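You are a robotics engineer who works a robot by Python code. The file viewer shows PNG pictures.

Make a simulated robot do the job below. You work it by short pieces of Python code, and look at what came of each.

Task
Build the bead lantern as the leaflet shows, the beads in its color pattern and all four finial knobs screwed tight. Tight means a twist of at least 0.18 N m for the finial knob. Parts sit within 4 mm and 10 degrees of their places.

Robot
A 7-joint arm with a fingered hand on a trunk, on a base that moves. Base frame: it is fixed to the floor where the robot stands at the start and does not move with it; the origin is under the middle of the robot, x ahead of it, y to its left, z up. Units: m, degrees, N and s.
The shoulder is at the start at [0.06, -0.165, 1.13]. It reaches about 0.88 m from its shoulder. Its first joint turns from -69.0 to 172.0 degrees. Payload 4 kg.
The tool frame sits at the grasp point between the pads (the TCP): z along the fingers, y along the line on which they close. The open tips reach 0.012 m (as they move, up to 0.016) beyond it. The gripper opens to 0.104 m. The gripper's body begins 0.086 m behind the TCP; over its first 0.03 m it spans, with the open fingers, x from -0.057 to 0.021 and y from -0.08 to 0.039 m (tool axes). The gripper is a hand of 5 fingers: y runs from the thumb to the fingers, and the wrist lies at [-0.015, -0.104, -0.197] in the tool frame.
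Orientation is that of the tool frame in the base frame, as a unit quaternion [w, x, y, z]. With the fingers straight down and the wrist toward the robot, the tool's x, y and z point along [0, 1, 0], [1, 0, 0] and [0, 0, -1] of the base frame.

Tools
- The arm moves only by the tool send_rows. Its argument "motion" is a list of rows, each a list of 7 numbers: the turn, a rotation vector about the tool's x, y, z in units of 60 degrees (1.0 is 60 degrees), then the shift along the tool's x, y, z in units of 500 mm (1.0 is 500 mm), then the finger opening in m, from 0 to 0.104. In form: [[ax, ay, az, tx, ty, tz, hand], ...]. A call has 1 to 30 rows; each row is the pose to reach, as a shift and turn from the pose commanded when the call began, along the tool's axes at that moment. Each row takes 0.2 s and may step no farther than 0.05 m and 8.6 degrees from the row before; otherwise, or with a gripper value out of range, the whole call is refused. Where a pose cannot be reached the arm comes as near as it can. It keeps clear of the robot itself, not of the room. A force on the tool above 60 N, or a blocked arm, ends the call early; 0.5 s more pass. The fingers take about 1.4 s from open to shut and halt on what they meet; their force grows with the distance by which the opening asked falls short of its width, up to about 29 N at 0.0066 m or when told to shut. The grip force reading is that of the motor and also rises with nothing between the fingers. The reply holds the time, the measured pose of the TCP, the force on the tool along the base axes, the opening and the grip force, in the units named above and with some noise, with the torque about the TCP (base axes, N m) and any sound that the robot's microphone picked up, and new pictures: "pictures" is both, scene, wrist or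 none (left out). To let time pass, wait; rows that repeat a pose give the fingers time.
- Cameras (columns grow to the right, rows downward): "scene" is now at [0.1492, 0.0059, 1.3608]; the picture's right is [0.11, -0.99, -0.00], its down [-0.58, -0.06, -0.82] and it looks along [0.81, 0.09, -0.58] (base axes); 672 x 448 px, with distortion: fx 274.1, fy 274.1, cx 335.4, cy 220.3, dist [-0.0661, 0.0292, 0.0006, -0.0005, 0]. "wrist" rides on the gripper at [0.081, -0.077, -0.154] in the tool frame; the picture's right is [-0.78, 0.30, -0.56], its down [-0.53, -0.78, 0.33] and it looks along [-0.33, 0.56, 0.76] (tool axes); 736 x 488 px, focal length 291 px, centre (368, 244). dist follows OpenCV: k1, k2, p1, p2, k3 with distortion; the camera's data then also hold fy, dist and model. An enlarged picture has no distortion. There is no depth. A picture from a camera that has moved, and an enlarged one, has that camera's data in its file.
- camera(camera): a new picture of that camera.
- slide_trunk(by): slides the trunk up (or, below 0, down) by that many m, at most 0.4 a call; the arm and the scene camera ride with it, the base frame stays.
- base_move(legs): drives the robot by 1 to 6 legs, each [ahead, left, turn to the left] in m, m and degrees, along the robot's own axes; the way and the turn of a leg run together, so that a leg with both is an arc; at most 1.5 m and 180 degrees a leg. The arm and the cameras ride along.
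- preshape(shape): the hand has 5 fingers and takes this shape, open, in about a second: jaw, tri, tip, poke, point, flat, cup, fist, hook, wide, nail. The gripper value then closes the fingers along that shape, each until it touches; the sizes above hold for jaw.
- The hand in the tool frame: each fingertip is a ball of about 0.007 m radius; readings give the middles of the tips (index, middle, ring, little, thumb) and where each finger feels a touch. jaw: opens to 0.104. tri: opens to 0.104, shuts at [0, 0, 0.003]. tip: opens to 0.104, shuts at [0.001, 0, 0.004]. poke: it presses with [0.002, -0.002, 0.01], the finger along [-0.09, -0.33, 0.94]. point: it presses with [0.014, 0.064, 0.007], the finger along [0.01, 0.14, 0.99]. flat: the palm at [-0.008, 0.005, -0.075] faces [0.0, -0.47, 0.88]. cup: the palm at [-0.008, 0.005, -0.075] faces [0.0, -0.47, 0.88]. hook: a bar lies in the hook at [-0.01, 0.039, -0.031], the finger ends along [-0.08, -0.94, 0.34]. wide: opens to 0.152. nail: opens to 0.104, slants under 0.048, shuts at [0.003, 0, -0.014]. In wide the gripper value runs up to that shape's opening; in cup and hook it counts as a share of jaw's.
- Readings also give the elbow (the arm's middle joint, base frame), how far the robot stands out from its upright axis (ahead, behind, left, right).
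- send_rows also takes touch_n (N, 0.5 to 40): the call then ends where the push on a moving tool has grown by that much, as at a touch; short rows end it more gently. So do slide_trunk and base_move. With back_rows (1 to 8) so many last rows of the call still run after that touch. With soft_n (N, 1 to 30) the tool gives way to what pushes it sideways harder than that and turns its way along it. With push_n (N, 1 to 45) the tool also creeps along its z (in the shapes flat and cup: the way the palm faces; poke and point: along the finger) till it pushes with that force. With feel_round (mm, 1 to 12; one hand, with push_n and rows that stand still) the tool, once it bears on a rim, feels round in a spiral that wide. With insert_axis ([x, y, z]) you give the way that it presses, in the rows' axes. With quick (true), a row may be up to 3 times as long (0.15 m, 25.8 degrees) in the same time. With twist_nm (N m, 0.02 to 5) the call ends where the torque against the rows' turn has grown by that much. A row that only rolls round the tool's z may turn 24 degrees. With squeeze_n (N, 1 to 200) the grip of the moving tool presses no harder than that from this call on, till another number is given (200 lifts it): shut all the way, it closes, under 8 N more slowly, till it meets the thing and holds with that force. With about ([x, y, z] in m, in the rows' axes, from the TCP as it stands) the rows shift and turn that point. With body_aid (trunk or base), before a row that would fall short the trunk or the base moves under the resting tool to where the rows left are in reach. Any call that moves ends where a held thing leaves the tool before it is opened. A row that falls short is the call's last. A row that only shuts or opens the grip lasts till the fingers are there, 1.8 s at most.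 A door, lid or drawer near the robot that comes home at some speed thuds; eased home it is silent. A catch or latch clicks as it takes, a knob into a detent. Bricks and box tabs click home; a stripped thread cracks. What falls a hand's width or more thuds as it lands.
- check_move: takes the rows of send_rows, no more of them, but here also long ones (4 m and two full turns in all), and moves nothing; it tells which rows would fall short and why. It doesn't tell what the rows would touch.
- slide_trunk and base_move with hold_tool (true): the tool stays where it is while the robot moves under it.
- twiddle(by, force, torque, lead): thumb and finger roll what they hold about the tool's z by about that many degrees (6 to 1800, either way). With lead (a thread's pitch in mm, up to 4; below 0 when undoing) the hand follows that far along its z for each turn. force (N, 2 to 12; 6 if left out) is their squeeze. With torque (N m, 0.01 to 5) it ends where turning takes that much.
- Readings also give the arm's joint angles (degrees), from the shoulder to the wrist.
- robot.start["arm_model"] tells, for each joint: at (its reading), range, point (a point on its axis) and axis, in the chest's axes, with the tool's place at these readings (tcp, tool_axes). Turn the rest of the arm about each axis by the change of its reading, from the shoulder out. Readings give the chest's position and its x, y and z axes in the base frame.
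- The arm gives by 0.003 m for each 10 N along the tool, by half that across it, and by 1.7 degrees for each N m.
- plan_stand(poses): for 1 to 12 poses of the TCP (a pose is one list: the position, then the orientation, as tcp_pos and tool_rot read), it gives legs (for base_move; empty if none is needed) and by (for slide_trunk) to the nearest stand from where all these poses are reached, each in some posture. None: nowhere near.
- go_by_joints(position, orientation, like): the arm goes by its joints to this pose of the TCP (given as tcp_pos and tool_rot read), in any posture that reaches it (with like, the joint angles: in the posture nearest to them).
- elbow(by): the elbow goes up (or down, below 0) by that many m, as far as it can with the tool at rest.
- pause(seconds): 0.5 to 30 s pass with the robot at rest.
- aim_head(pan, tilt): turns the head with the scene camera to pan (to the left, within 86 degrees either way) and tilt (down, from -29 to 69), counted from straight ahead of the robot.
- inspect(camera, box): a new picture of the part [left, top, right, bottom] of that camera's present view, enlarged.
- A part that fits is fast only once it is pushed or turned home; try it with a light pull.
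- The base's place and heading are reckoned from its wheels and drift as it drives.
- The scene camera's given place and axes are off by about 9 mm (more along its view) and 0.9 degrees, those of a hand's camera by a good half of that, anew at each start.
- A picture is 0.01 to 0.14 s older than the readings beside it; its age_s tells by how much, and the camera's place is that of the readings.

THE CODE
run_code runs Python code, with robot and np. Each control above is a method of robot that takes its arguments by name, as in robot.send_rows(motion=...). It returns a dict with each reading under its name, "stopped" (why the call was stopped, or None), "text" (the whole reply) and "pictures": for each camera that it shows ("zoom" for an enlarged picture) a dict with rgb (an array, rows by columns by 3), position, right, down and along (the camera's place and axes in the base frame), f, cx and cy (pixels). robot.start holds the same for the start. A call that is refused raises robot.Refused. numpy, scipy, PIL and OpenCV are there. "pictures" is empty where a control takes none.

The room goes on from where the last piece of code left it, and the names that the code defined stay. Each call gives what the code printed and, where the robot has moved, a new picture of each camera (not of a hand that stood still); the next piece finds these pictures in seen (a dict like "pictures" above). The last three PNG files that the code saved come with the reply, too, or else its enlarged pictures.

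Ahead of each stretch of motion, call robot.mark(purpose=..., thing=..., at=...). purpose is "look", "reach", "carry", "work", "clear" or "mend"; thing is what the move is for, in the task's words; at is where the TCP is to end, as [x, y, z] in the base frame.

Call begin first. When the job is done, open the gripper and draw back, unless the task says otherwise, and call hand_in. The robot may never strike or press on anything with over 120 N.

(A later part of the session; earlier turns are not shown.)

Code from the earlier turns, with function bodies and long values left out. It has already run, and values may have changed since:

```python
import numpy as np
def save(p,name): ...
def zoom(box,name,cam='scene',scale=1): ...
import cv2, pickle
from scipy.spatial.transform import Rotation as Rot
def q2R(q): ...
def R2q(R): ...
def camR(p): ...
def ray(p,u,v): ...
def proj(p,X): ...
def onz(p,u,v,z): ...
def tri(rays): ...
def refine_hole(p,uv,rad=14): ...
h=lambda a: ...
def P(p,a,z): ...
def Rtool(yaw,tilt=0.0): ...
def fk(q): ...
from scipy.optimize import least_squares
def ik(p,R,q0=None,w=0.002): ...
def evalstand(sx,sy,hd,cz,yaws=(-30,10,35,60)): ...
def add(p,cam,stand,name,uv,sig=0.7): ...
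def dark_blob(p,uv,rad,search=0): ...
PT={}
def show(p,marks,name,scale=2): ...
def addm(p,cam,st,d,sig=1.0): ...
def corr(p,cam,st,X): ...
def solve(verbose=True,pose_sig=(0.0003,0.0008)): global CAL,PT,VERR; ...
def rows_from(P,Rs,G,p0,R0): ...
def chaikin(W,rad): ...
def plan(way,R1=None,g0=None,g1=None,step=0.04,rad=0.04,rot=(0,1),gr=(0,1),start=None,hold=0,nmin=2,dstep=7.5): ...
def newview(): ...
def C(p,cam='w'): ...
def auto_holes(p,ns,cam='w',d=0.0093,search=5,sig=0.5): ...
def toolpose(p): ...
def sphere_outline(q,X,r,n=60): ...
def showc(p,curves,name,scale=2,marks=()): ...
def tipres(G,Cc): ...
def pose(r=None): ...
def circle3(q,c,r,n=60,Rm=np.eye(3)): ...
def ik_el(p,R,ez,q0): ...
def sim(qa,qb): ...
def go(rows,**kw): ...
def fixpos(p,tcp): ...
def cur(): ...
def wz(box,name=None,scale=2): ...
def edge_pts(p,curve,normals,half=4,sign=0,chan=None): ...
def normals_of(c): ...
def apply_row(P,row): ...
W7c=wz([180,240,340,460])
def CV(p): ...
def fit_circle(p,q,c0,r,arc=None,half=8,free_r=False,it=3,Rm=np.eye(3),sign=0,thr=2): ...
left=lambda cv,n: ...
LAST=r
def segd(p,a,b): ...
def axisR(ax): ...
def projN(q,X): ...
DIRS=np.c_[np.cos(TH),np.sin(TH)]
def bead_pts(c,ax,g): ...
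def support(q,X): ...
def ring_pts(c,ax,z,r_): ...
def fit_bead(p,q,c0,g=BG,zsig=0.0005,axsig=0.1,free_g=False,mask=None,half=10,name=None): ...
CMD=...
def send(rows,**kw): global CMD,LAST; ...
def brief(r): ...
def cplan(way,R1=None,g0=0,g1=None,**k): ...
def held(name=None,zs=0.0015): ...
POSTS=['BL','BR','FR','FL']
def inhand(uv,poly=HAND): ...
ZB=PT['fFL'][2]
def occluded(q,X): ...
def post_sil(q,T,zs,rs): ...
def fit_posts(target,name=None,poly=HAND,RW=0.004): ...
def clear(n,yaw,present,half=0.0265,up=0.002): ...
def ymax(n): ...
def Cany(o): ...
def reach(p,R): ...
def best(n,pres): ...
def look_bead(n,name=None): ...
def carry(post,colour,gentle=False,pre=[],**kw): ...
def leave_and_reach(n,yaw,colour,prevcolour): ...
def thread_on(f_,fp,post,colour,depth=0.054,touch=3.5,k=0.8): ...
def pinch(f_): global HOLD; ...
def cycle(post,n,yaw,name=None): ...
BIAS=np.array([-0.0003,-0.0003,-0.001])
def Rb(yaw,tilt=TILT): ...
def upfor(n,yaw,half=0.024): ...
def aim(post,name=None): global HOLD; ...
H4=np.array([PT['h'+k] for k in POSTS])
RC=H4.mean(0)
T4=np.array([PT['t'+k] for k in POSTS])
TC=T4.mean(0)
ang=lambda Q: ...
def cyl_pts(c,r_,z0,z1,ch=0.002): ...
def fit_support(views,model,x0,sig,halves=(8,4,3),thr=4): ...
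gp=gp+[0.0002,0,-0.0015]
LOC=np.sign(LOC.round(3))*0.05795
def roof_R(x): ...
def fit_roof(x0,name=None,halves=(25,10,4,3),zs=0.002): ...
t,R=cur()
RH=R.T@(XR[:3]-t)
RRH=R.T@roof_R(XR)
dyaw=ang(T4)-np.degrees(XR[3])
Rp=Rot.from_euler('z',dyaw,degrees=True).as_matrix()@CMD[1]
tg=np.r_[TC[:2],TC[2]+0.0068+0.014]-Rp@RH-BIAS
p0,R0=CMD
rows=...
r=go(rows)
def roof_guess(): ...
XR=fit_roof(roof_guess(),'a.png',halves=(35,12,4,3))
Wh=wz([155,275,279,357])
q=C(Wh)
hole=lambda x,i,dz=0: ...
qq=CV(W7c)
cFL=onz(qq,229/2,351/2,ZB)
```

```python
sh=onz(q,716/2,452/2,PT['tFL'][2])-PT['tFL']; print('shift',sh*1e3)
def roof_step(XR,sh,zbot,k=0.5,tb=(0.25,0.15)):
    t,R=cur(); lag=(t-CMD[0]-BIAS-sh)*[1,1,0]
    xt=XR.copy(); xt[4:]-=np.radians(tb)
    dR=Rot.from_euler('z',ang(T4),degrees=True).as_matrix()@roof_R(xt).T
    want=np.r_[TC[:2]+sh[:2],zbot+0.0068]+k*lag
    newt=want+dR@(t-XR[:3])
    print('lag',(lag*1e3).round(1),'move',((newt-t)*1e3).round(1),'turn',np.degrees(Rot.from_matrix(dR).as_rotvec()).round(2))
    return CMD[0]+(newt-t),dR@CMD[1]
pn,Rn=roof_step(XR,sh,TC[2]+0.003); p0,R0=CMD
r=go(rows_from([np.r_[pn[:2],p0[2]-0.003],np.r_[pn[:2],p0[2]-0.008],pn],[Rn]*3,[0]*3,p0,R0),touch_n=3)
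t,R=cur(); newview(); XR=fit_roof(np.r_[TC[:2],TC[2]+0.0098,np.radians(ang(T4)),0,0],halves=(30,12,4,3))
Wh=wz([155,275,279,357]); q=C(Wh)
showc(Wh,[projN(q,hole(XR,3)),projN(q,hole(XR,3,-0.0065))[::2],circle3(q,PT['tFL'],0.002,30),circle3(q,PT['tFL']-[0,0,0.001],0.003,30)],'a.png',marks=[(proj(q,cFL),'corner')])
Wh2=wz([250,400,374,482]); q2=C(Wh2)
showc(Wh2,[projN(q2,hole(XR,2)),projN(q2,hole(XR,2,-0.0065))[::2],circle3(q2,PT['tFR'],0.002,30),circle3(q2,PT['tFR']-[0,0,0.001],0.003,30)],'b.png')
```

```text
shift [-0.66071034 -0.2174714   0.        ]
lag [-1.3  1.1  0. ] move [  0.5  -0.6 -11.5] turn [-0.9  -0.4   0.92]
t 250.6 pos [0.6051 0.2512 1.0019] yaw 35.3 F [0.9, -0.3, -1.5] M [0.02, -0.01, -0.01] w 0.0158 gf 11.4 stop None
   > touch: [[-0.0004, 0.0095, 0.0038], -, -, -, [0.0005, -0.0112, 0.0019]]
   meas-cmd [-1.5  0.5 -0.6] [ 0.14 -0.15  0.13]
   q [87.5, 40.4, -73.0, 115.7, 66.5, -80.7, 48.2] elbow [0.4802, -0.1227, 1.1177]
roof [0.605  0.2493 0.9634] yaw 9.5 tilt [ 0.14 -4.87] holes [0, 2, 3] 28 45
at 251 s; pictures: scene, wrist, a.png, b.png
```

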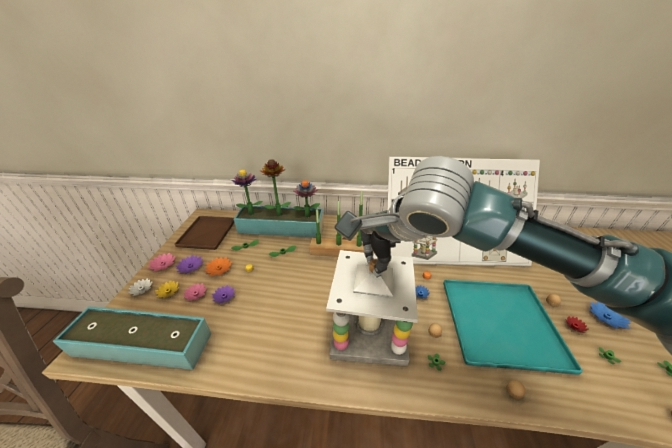

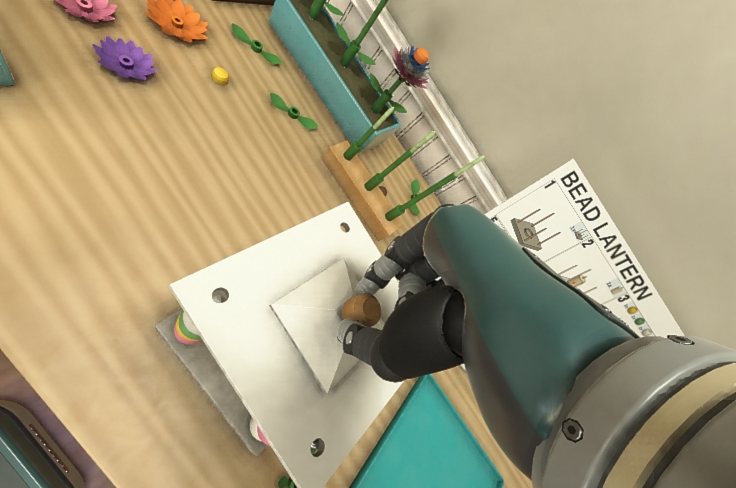

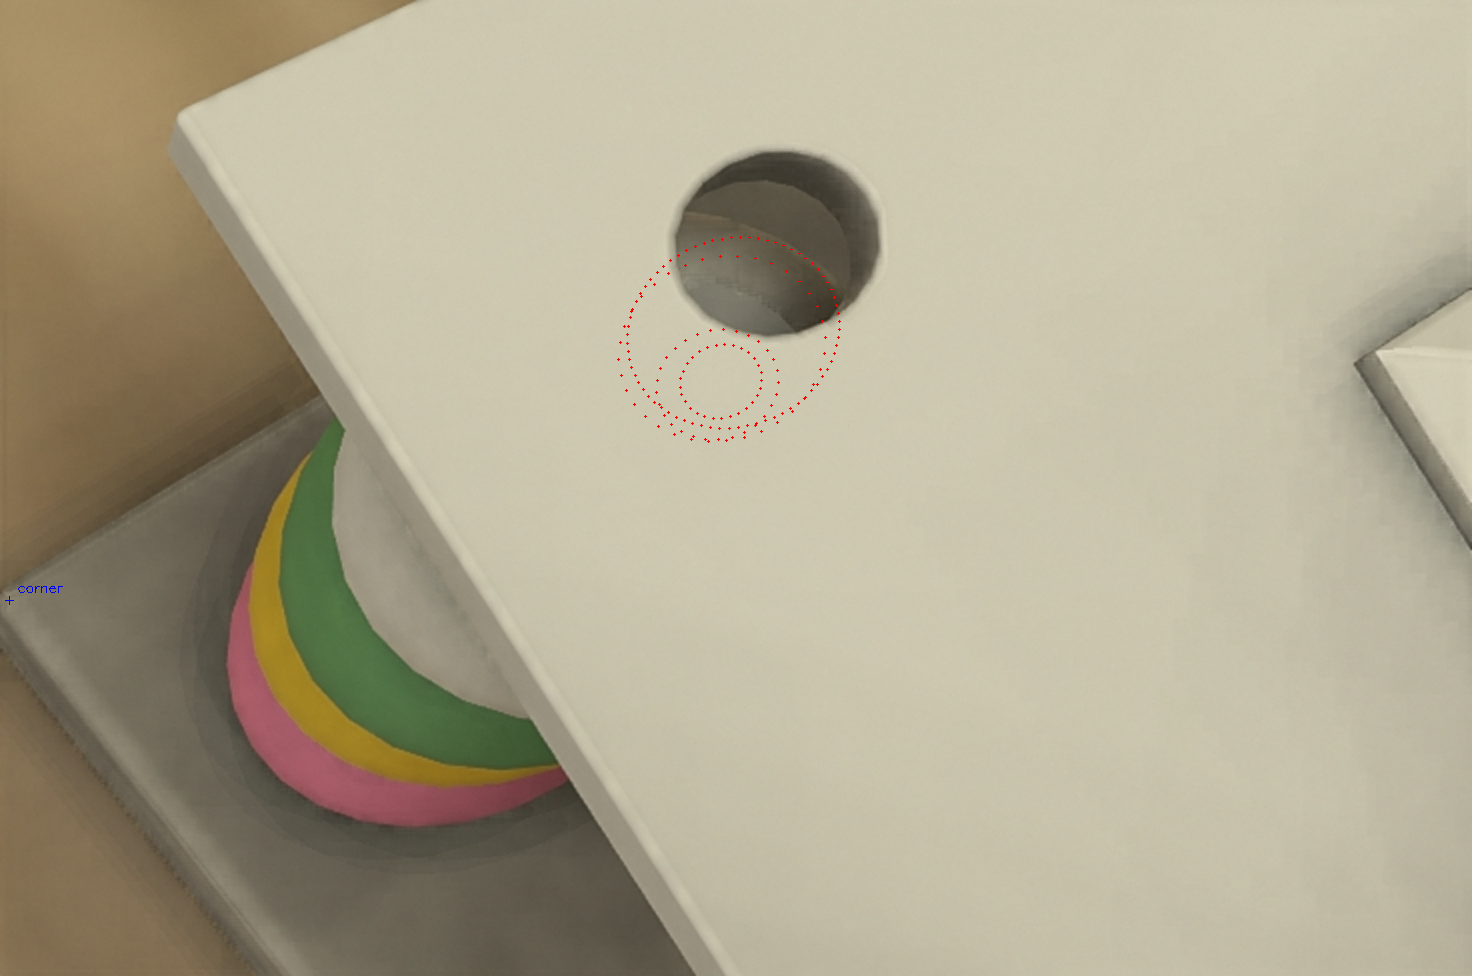

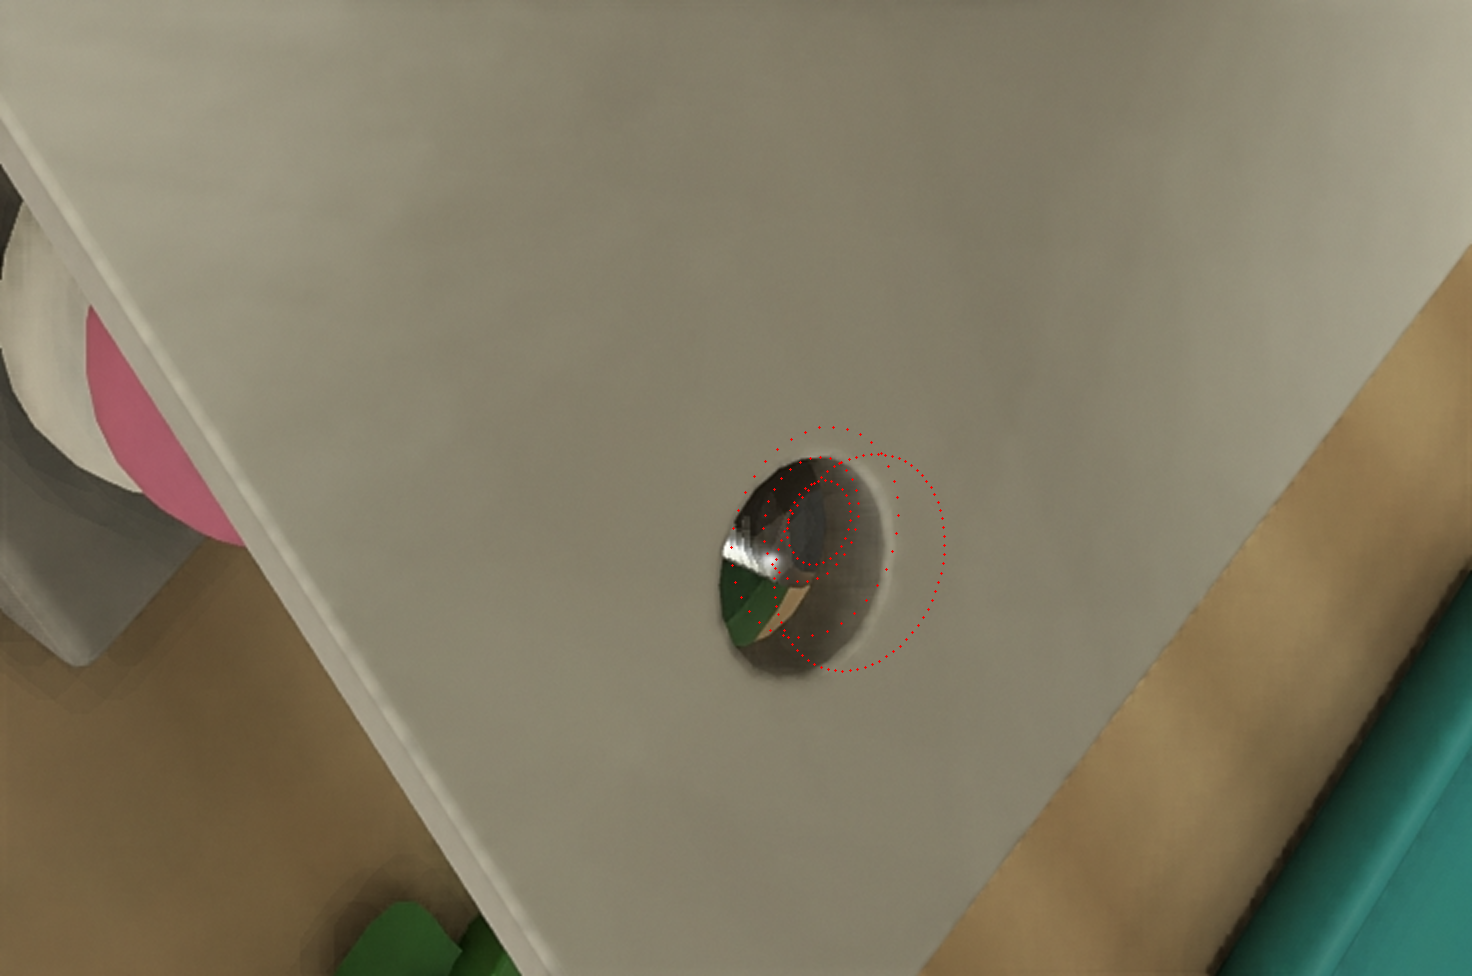

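```python
def roof_from_px(pts,x0):
    full=wz([0,0,736,488]); qf=C(full)
    f=lambda y:np.r_[np.concatenate([projN(qf,(y[:3]+roof_R(y)@LOC[i])[None])[0]-uv for i,uv in pts.items()]),(y-x0)/np.array([0.01,0.01,0.002,0.2,0.1,0.1])]
    return least_squares(f,x0,x_scale=[1e-3]*3+[1e-2]*3).x
x0=np.r_[TC[:2],TC[2]+0.0098,np.radians(ang(T4)),0,0]
x1=roof_from_px({3:(220.5,295.5),0:(345,227),2:(317.5,447.5)},x0); print(x1[:3],np.degrees(x1[3:]))
XR=fit_roof(x1,'a.png',halves=(10,4,3))
t,R=cur(); print('in hand',R.T@(XR[:3]-t),'handle',R.T@(XR[:3]+roof_R(XR)@[0,0,0.0385]-t),LAST['fingertips'])
wz([310,260,410,360],'b.png');zoom([310,230,440,370],'c.png',scale=2)
```

```text
[0.60570726 0.2490397  0.95958882] [6.48794222 0.43889186 0.41230597]
roof [0.6059 0.249  0.9593] yaw 6.3 tilt [-0.16  0.26] holes [0, 2, 3] 211 222
in hand [-0.00158019 -0.00071822  0.04270825] handle [-0.00222737 -0.00050254  0.0042143 ] [[-0.0006, 0.0138, 0.0045], [-0.0079, -0.0029, -0.0594], [-0.0249, -0.0043, -0.0656], [-0.0377, -0.0052, -0.0701], [0.0006, -0.0161, 0.002]]
at 251 s; pictures: a.png, b.png, c.png
```

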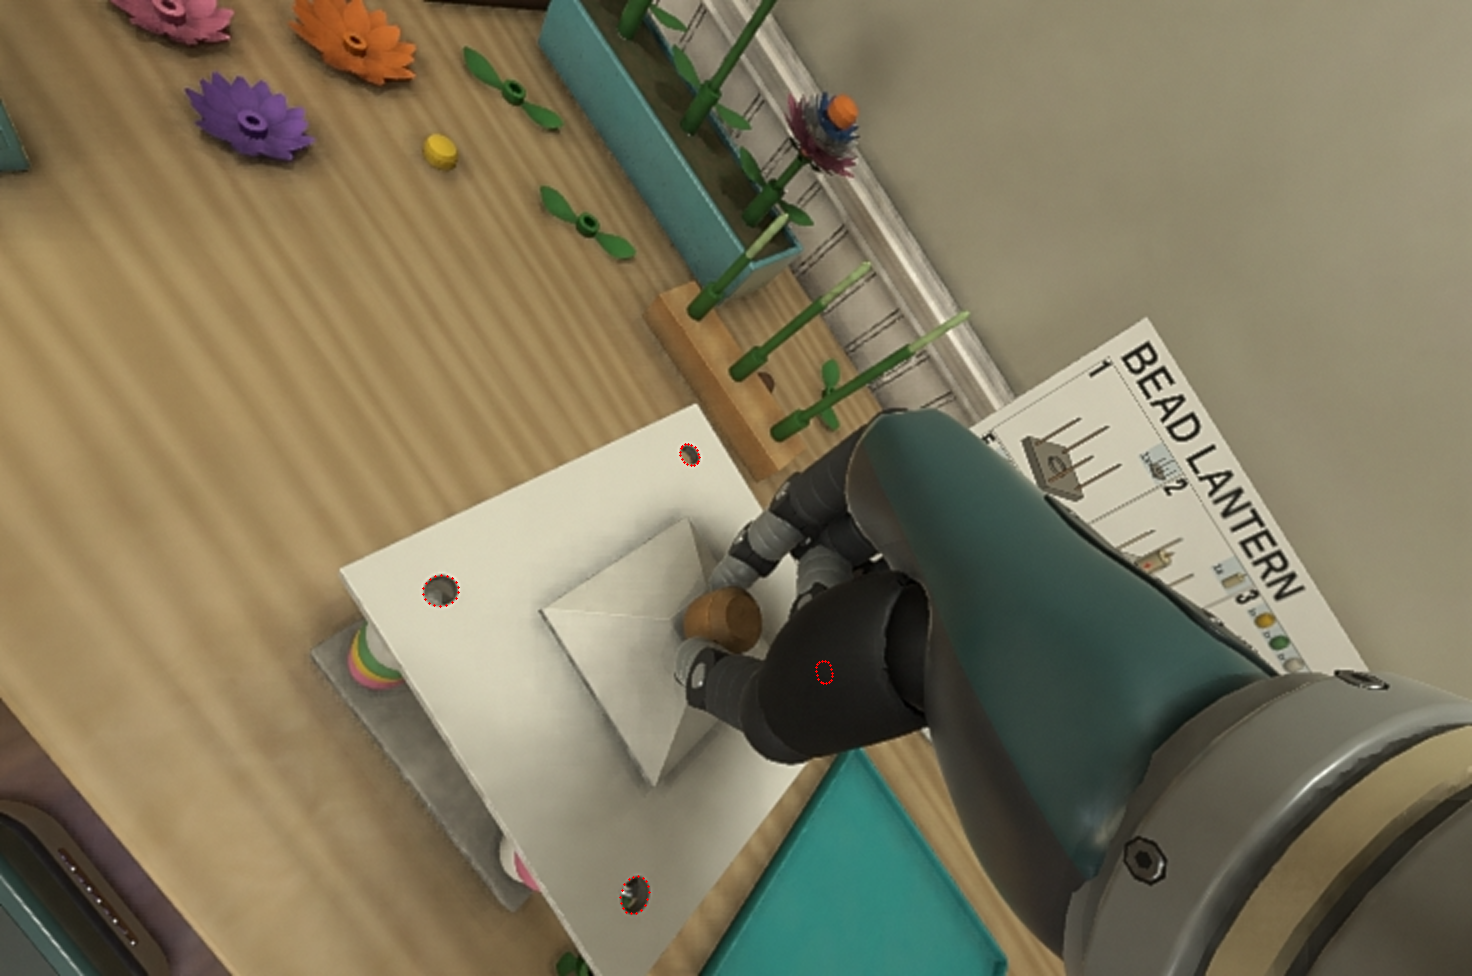

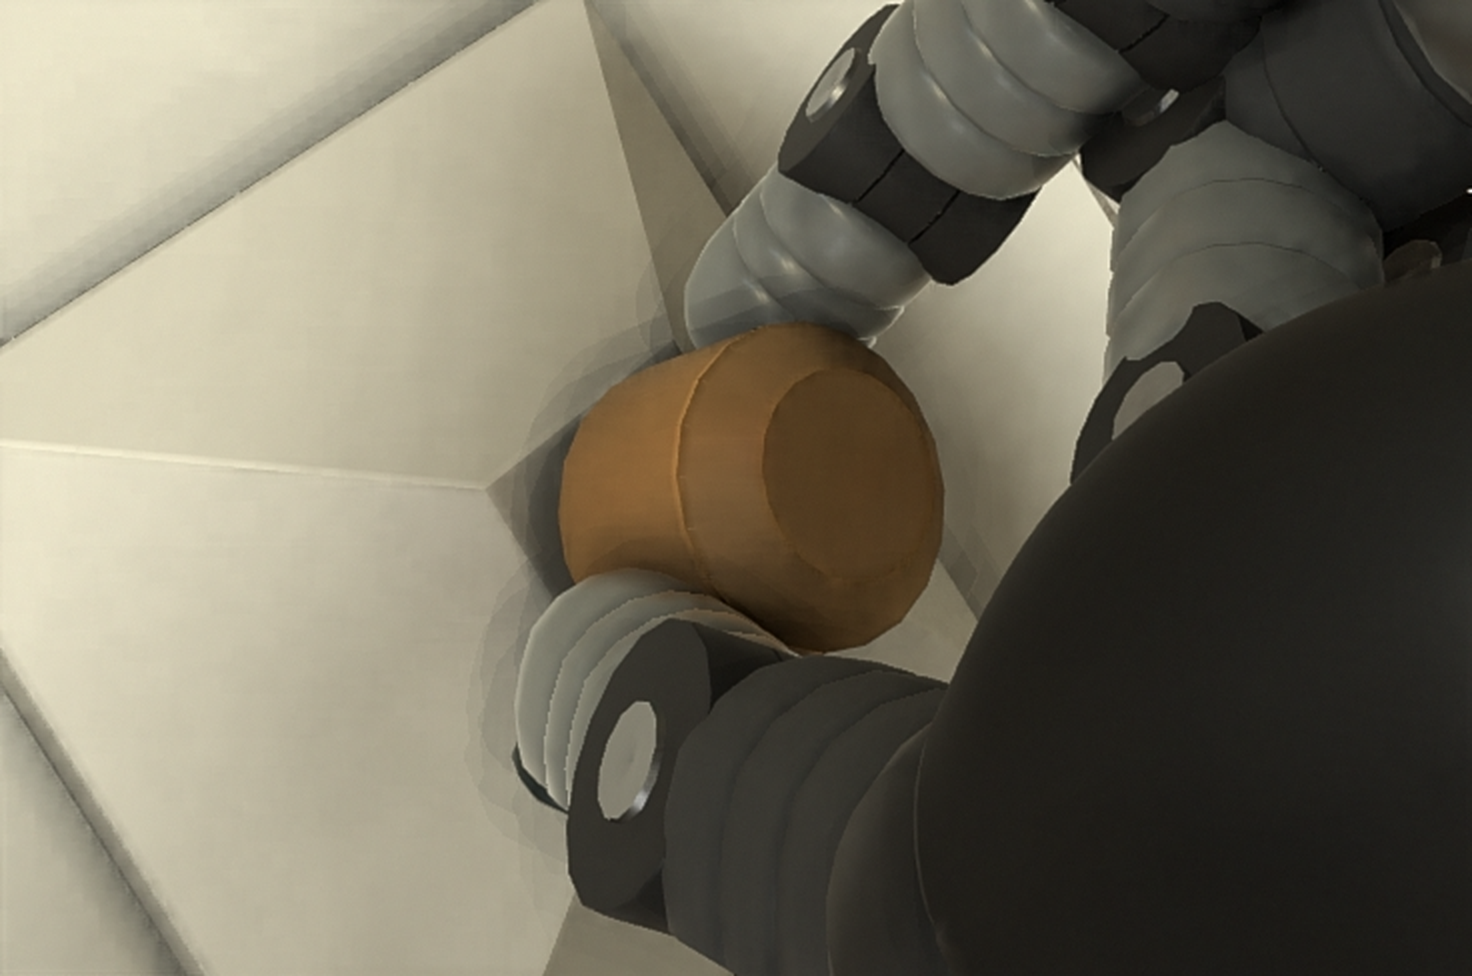

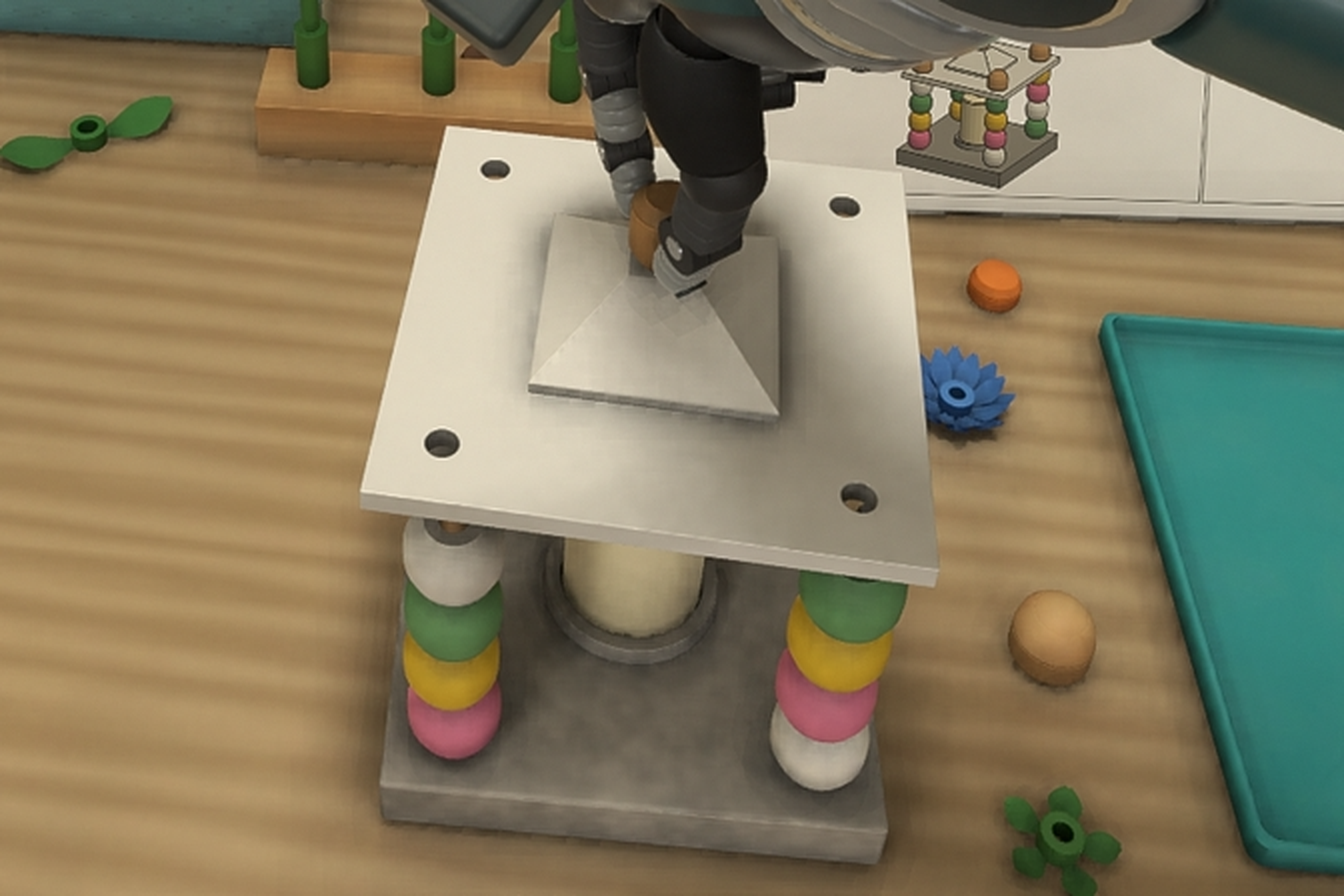

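```python
pn,Rn=roof_step(XR,np.array([-0.0004,-0.0002,0]),TC[2]+0.002,k=0.3,tb=(0.1,0.15)); p0,R0=CMD
r=go(rows_from([pn,pn],[Rn]*2,[0]*2,p0,R0),touch_n=3); print(r['fingertips'])
def roof_blobs(x0):
    full=wz([0,0,736,488]); qf=C(full); pts={}
    for i in (0,2,3):
        uv=projN(qf,(x0[:3]+roof_R(x0)@LOC[i])[None])[0]; g=cv2.GaussianBlur(full['rgb'].astype(float).mean(2),(0,0),3)
        u,v=int(uv[0]),int(uv[1]); sub=g[v-12:v+13,u-12:u+13]; j,k=np.unravel_index(sub.argmin(),sub.shape); pts[i]=(u-12+k+0.5,v-12+j+0.5)
    return roof_from_px(pts,x0)
newview(); x1=roof_blobs(np.r_[TC[:2],TC[2]+0.009,np.radians(ang(T4)),0,0]); print(x1[:3],np.degrees(x1[3:]))
XR=fit_roof(x1,halves=(18,6,3))
def hole_views():
    Wh=wz([155,275,279,357]); q=C(Wh)
    showc(Wh,[projN(q,hole(XR,3)),projN(q,hole(XR,3,-0.0065))[::2],circle3(q,PT['tFL'],0.002,30)],'a.png',scale=1)
    Wh2=wz([250,400,374,482]); q2=C(Wh2)
    showc(Wh2,[projN(q2,hole(XR,2)),projN(q2,hole(XR,2,-0.0065))[::2],circle3(q2,PT['tFR'],0.002,30)],'b.png',scale=1)
hole_views()
```

```text
lag [-0.8  1.   0. ] move [-0.8 -0.2 -0.7] turn [ 0.26 -0.1   4.08]
t 251.6 pos [0.6048 0.2505 1.0006] yaw 39.4 F [-0.2, 0.2, -2.0] M [-0.02, 0.0, -0.03] w 0.0174 gf 12.1 stop None
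   > touch: [[-0.0011, 0.0095, 0.0043], -, -, -, [-0.0005, -0.0117, 0.0028]]
   meas-cmd [-1.1 -0.1 -1.2] [-0.16  0.1   0.08]
   q [86.9, 41.2, -72.4, 115.3, 68.4, -78.7, 43.4] elbow [0.476, -0.1273, 1.117]
[[-0.0006, 0.0138, 0.0045], [-0.0079, -0.0029, -0.0594], [-0.0249, -0.0043, -0.0656], [-0.0377, -0.0052, -0.0701], [0.0008, -0.0162, 0.0017]]
[0.60421465 0.24719029 0.96045503] [10.06456006  1.8526824   6.17279538]
roof [0.6048 0.2479 0.9583] yaw 9.82 tilt [-0.79  1.94] holes [0, 2, 3] 205 222
at 252 s; pictures: scene, wrist, a.png, b.png
```

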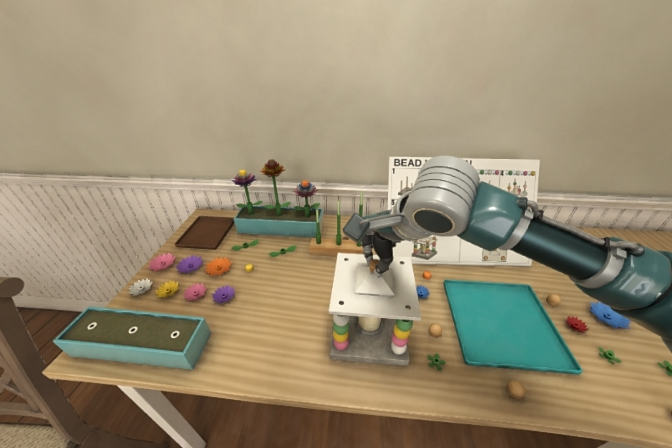

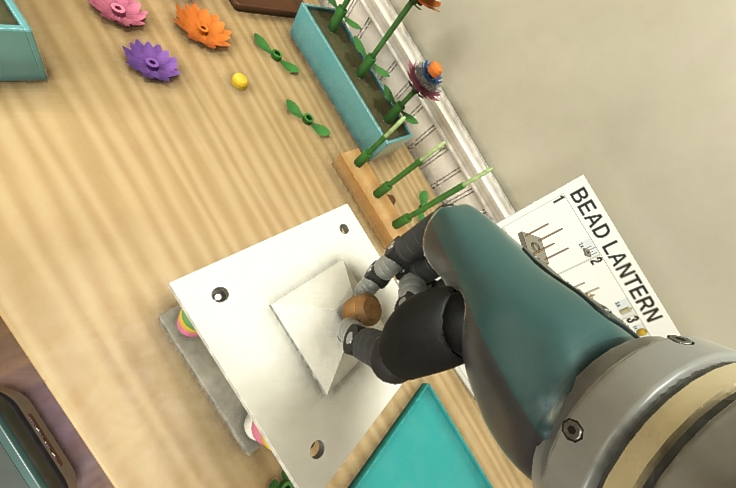

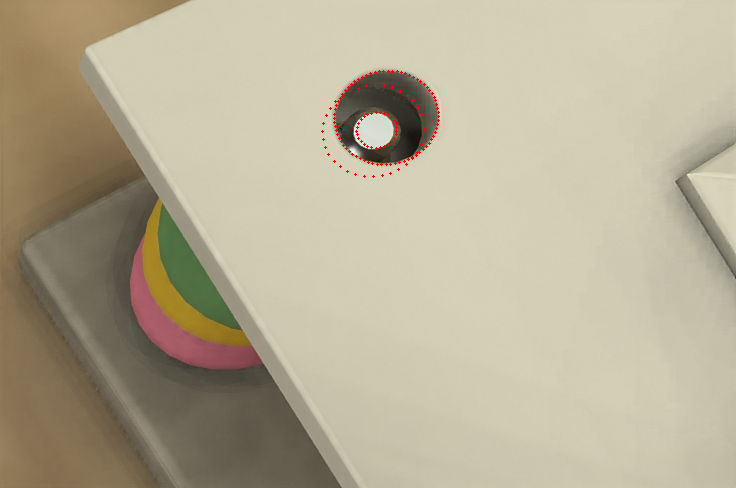

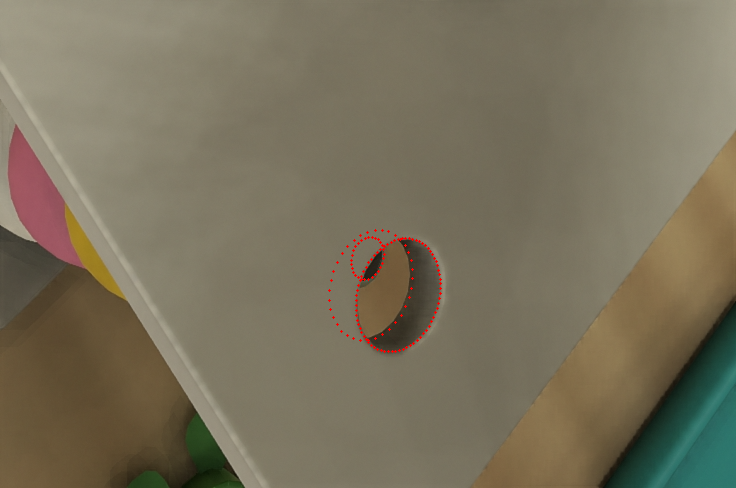

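```python
pn,Rn=roof_step(XR,np.array([-0.0002,0.0001,0]),TC[2]+0.001,k=0.4,tb=(0.0,0.4)); p0,R0=CMD
Pp=[pn-[0,0,z] for z in (0,0.003,0.007,0.011,0.015,0.019,0.022,0.024)]
r=go(rows_from(Pp,[Rn]*len(Pp),[0]*len(Pp),p0,R0),touch_n=3.5)
newview(); t,R=cur()
zoom([310,230,440,370],'c.png',scale=2); wz([140,190,420,480],'a.png')
```

```text
lag [-0.6  0.1 -0. ] move [-0.4  0.5 -0.6] turn [ 0.8  -1.53  0.56]
t 252.8 pos [0.6043 0.2507 1.0001] yaw 39.8 F [1.0, -1.2, 0.0] M [-0.03, 0.01, 0.0] w 0.0181 gf 12.0 stop stopped in row 4: the force on the tool changed by as much as was asked; the commanded pose now lies on the row's line, as far along as the tool got
   > touch: [[-0.0001, 0.0094, 0.0042], -, -, -, [-0.0007, -0.0109, 0.0033]]
   meas-cmd [-1.3 -0.3  0. ] [ 0.18 -0.01 -0.01]
   q [86.1, 42.0, -72.2, 116.8, 66.5, -77.3, 43.8] elbow [0.4735, -0.1323, 1.111]
at 253 s; pictures: scene, wrist, c.png, a.png
```

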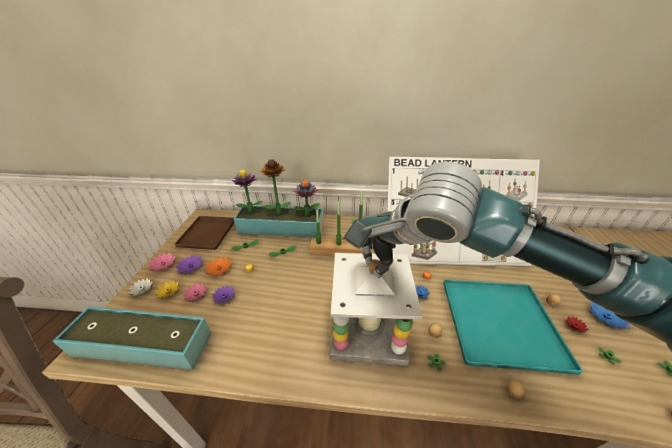

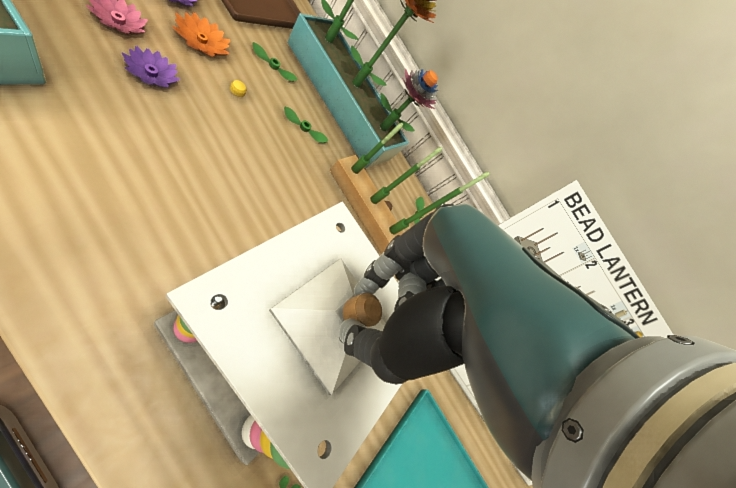

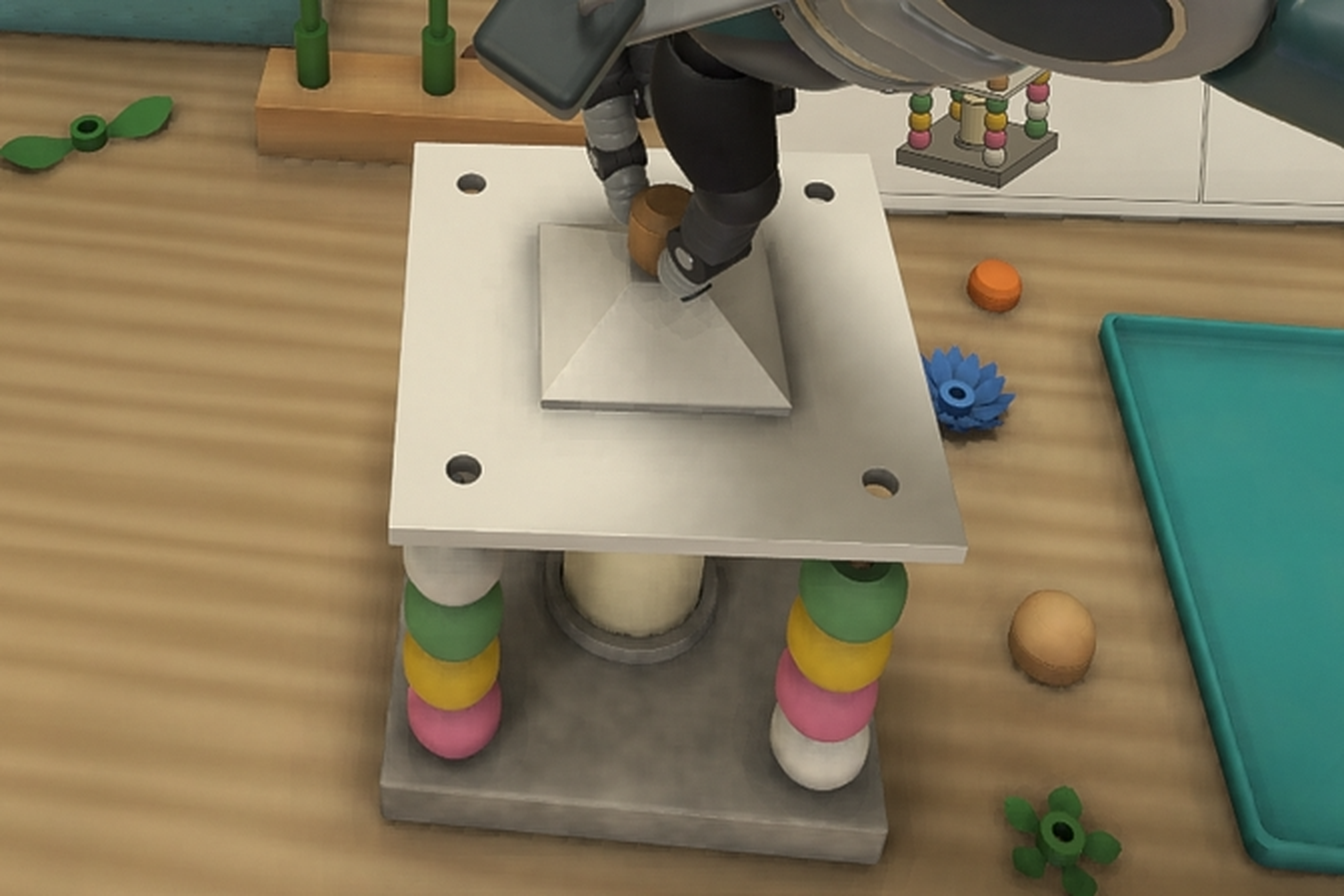

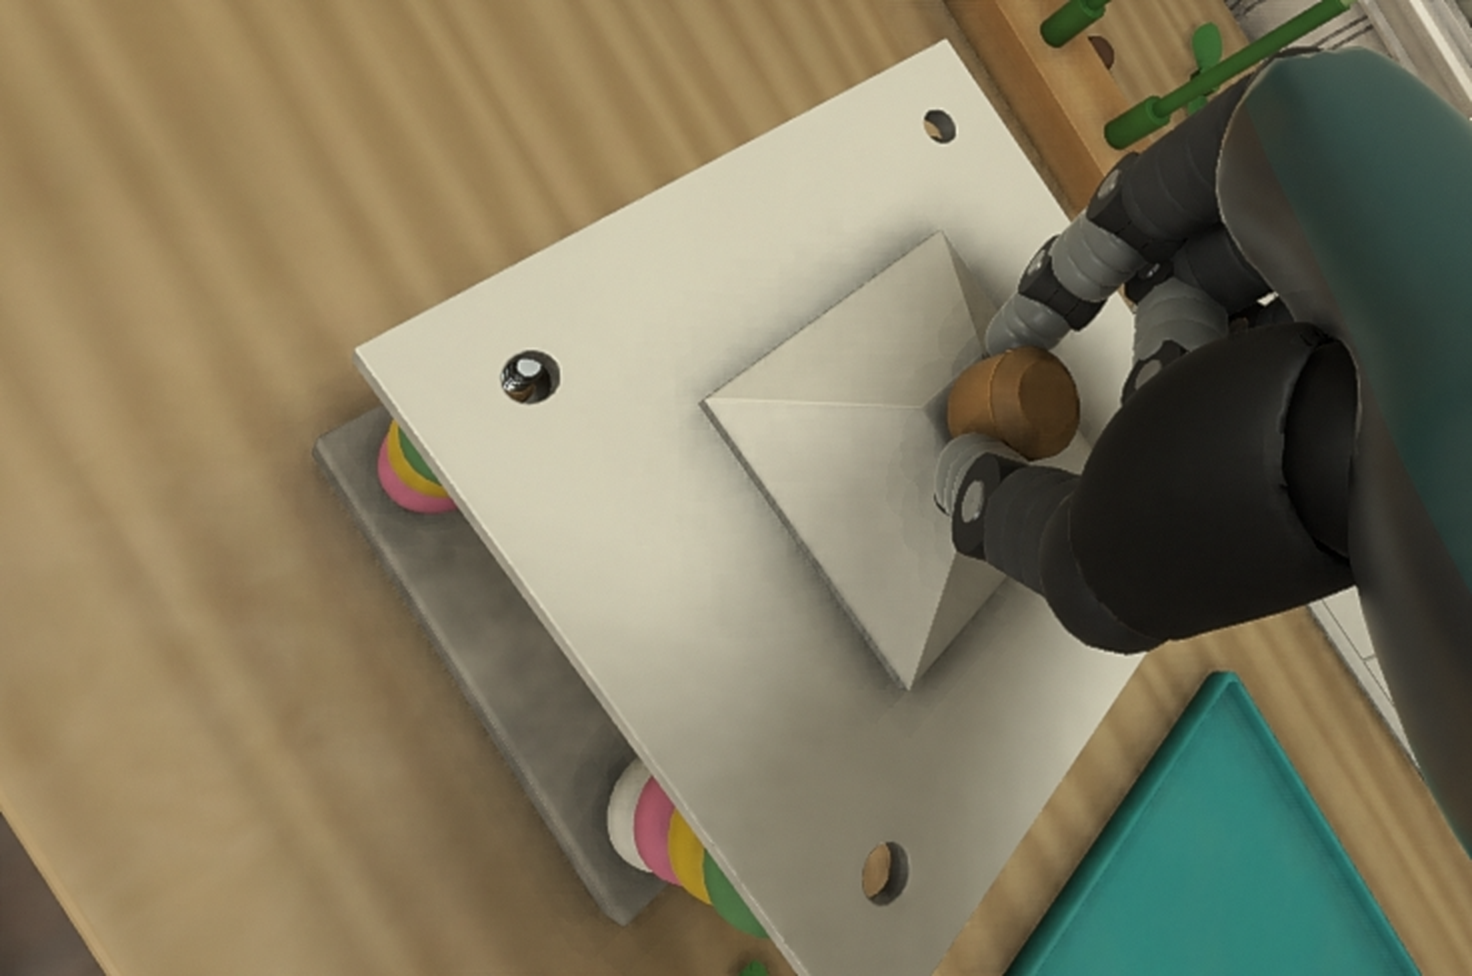

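```python
s_=488/290
def w2f(u,v,p): # zoom pixel (2x) -> full picture pixel
    return ((u/2-p['cx'])/p['f']*290.9+368,(v/2-p['cy'])/p['f']*290.9+244)
pz=wz([140,190,420,480])
x0=np.r_[TC[:2],TC[2]+0.0068,np.radians(ang(T4)),0,0]
x1=roof_from_px({3:w2f(530,377,pz),0:w2f(939,126,pz),2:w2f(886,873,pz)},x0); print(x1[:3],np.degrees(x1[3:]))
XR=fit_roof(x1,halves=(8,4,3))
for i,k in enumerate(POSTS): print(k,'hole bottom - tip',((XR[:3]+roof_R(XR)@(LOC[i]-[0,0,0.0068])-PT['t'+k])*1e3).round(1))
print(LAST['fingertips']); hole_views()
```

```text
[0.60585297 0.24875946 0.95775471] [13.45145451 -0.08252347 -0.03816883]
roof [0.6059 0.2486 0.9579] yaw 13.38 tilt [ 0.02 -0.14] holes [0, 2, 3] 218 222
BL hole bottom - tip [-3.6  2.1  1.4]
BR hole bottom - tip [2.3 3.3 1.6]
FR hole bottom - tip [ 3.5 -2.7  1.3]
FL hole bottom - tip [-2.5 -3.9  1.2]
[[0.0009, 0.0146, 0.0031], [-0.0079, -0.0029, -0.0594], [-0.0249, -0.0043, -0.0656], [-0.0377, -0.0052, -0.0701], [-0.0008, -0.0158, 0.0017]]
at 253 s; pictures: a.png, b.png
```

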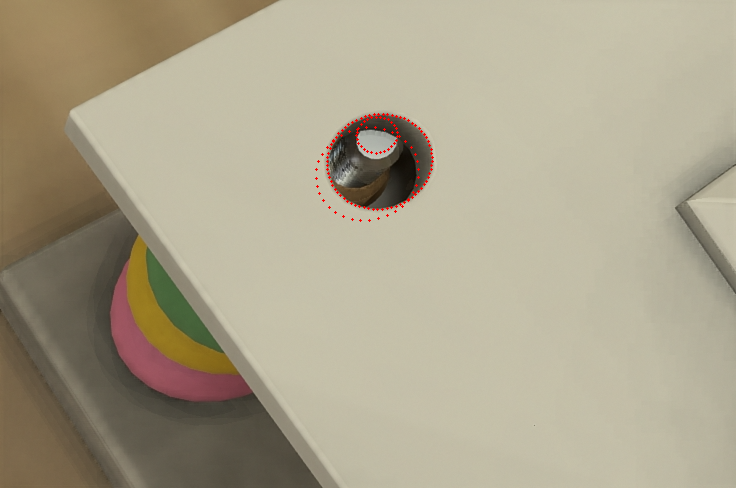

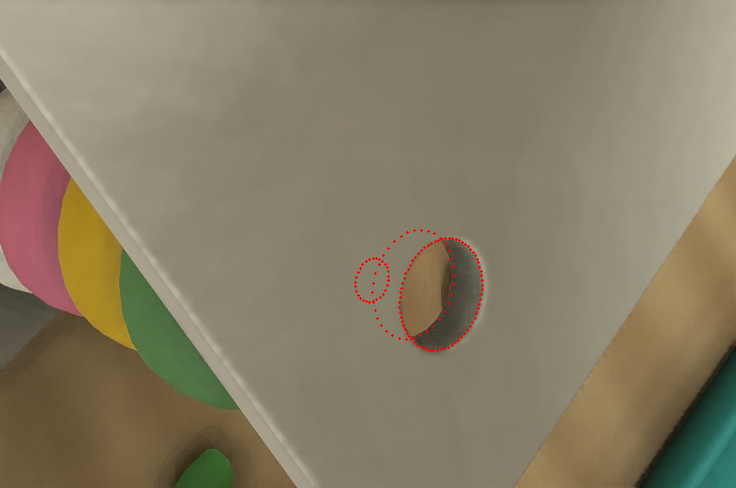

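```python
p0,R0=CMD; t,R=cur(); cR=p0+(XR[:3]-t)
angs=[-0.8,-1.6,-2.4,-3.0,-3.4]+[-3.4]*4
Rs=[Rot.from_euler('z',a,degrees=True).as_matrix() for a in angs]
rows=rows_from([cR+M@(p0-cR) for M in Rs],[M@R0 for M in Rs],[0]*len(Rs),p0,R0)
robot.mark(purpose='mend',thing='roof',at=[float(p0[0]),float(p0[1]),0.981])
r=go(rows,push_n=2,insert_axis=[float(v) for v in R0.T@np.array([0,0,-1.])])
newview(); zoom([310,230,440,370],'c.png',scale=2); pz=wz([140,190,420,480],'a.png')
```

```text
t 254.8 pos [0.6038 0.2503 0.9998] yaw 36.5 F [-0.3, 1.7, 1.5] M [0.0, 0.0, 0.0] w 0.0181 gf 11.7 stop None
   > mean force: [-0.44, 0.74, 1.13]
   > touch: [[0.0001, 0.0102, 0.0045], -, -, -, [-0.0004, -0.0105, 0.0034]]
   meas-cmd [-1.9 -0.8 -0.3] [0.08 0.08 0.06]
   q [86.4, 41.4, -72.6, 117.2, 64.9, -79.3, 47.8] elbow [0.4791, -0.1295, 1.113]
at 255 s; pictures: scene, wrist, c.png, a.png
```

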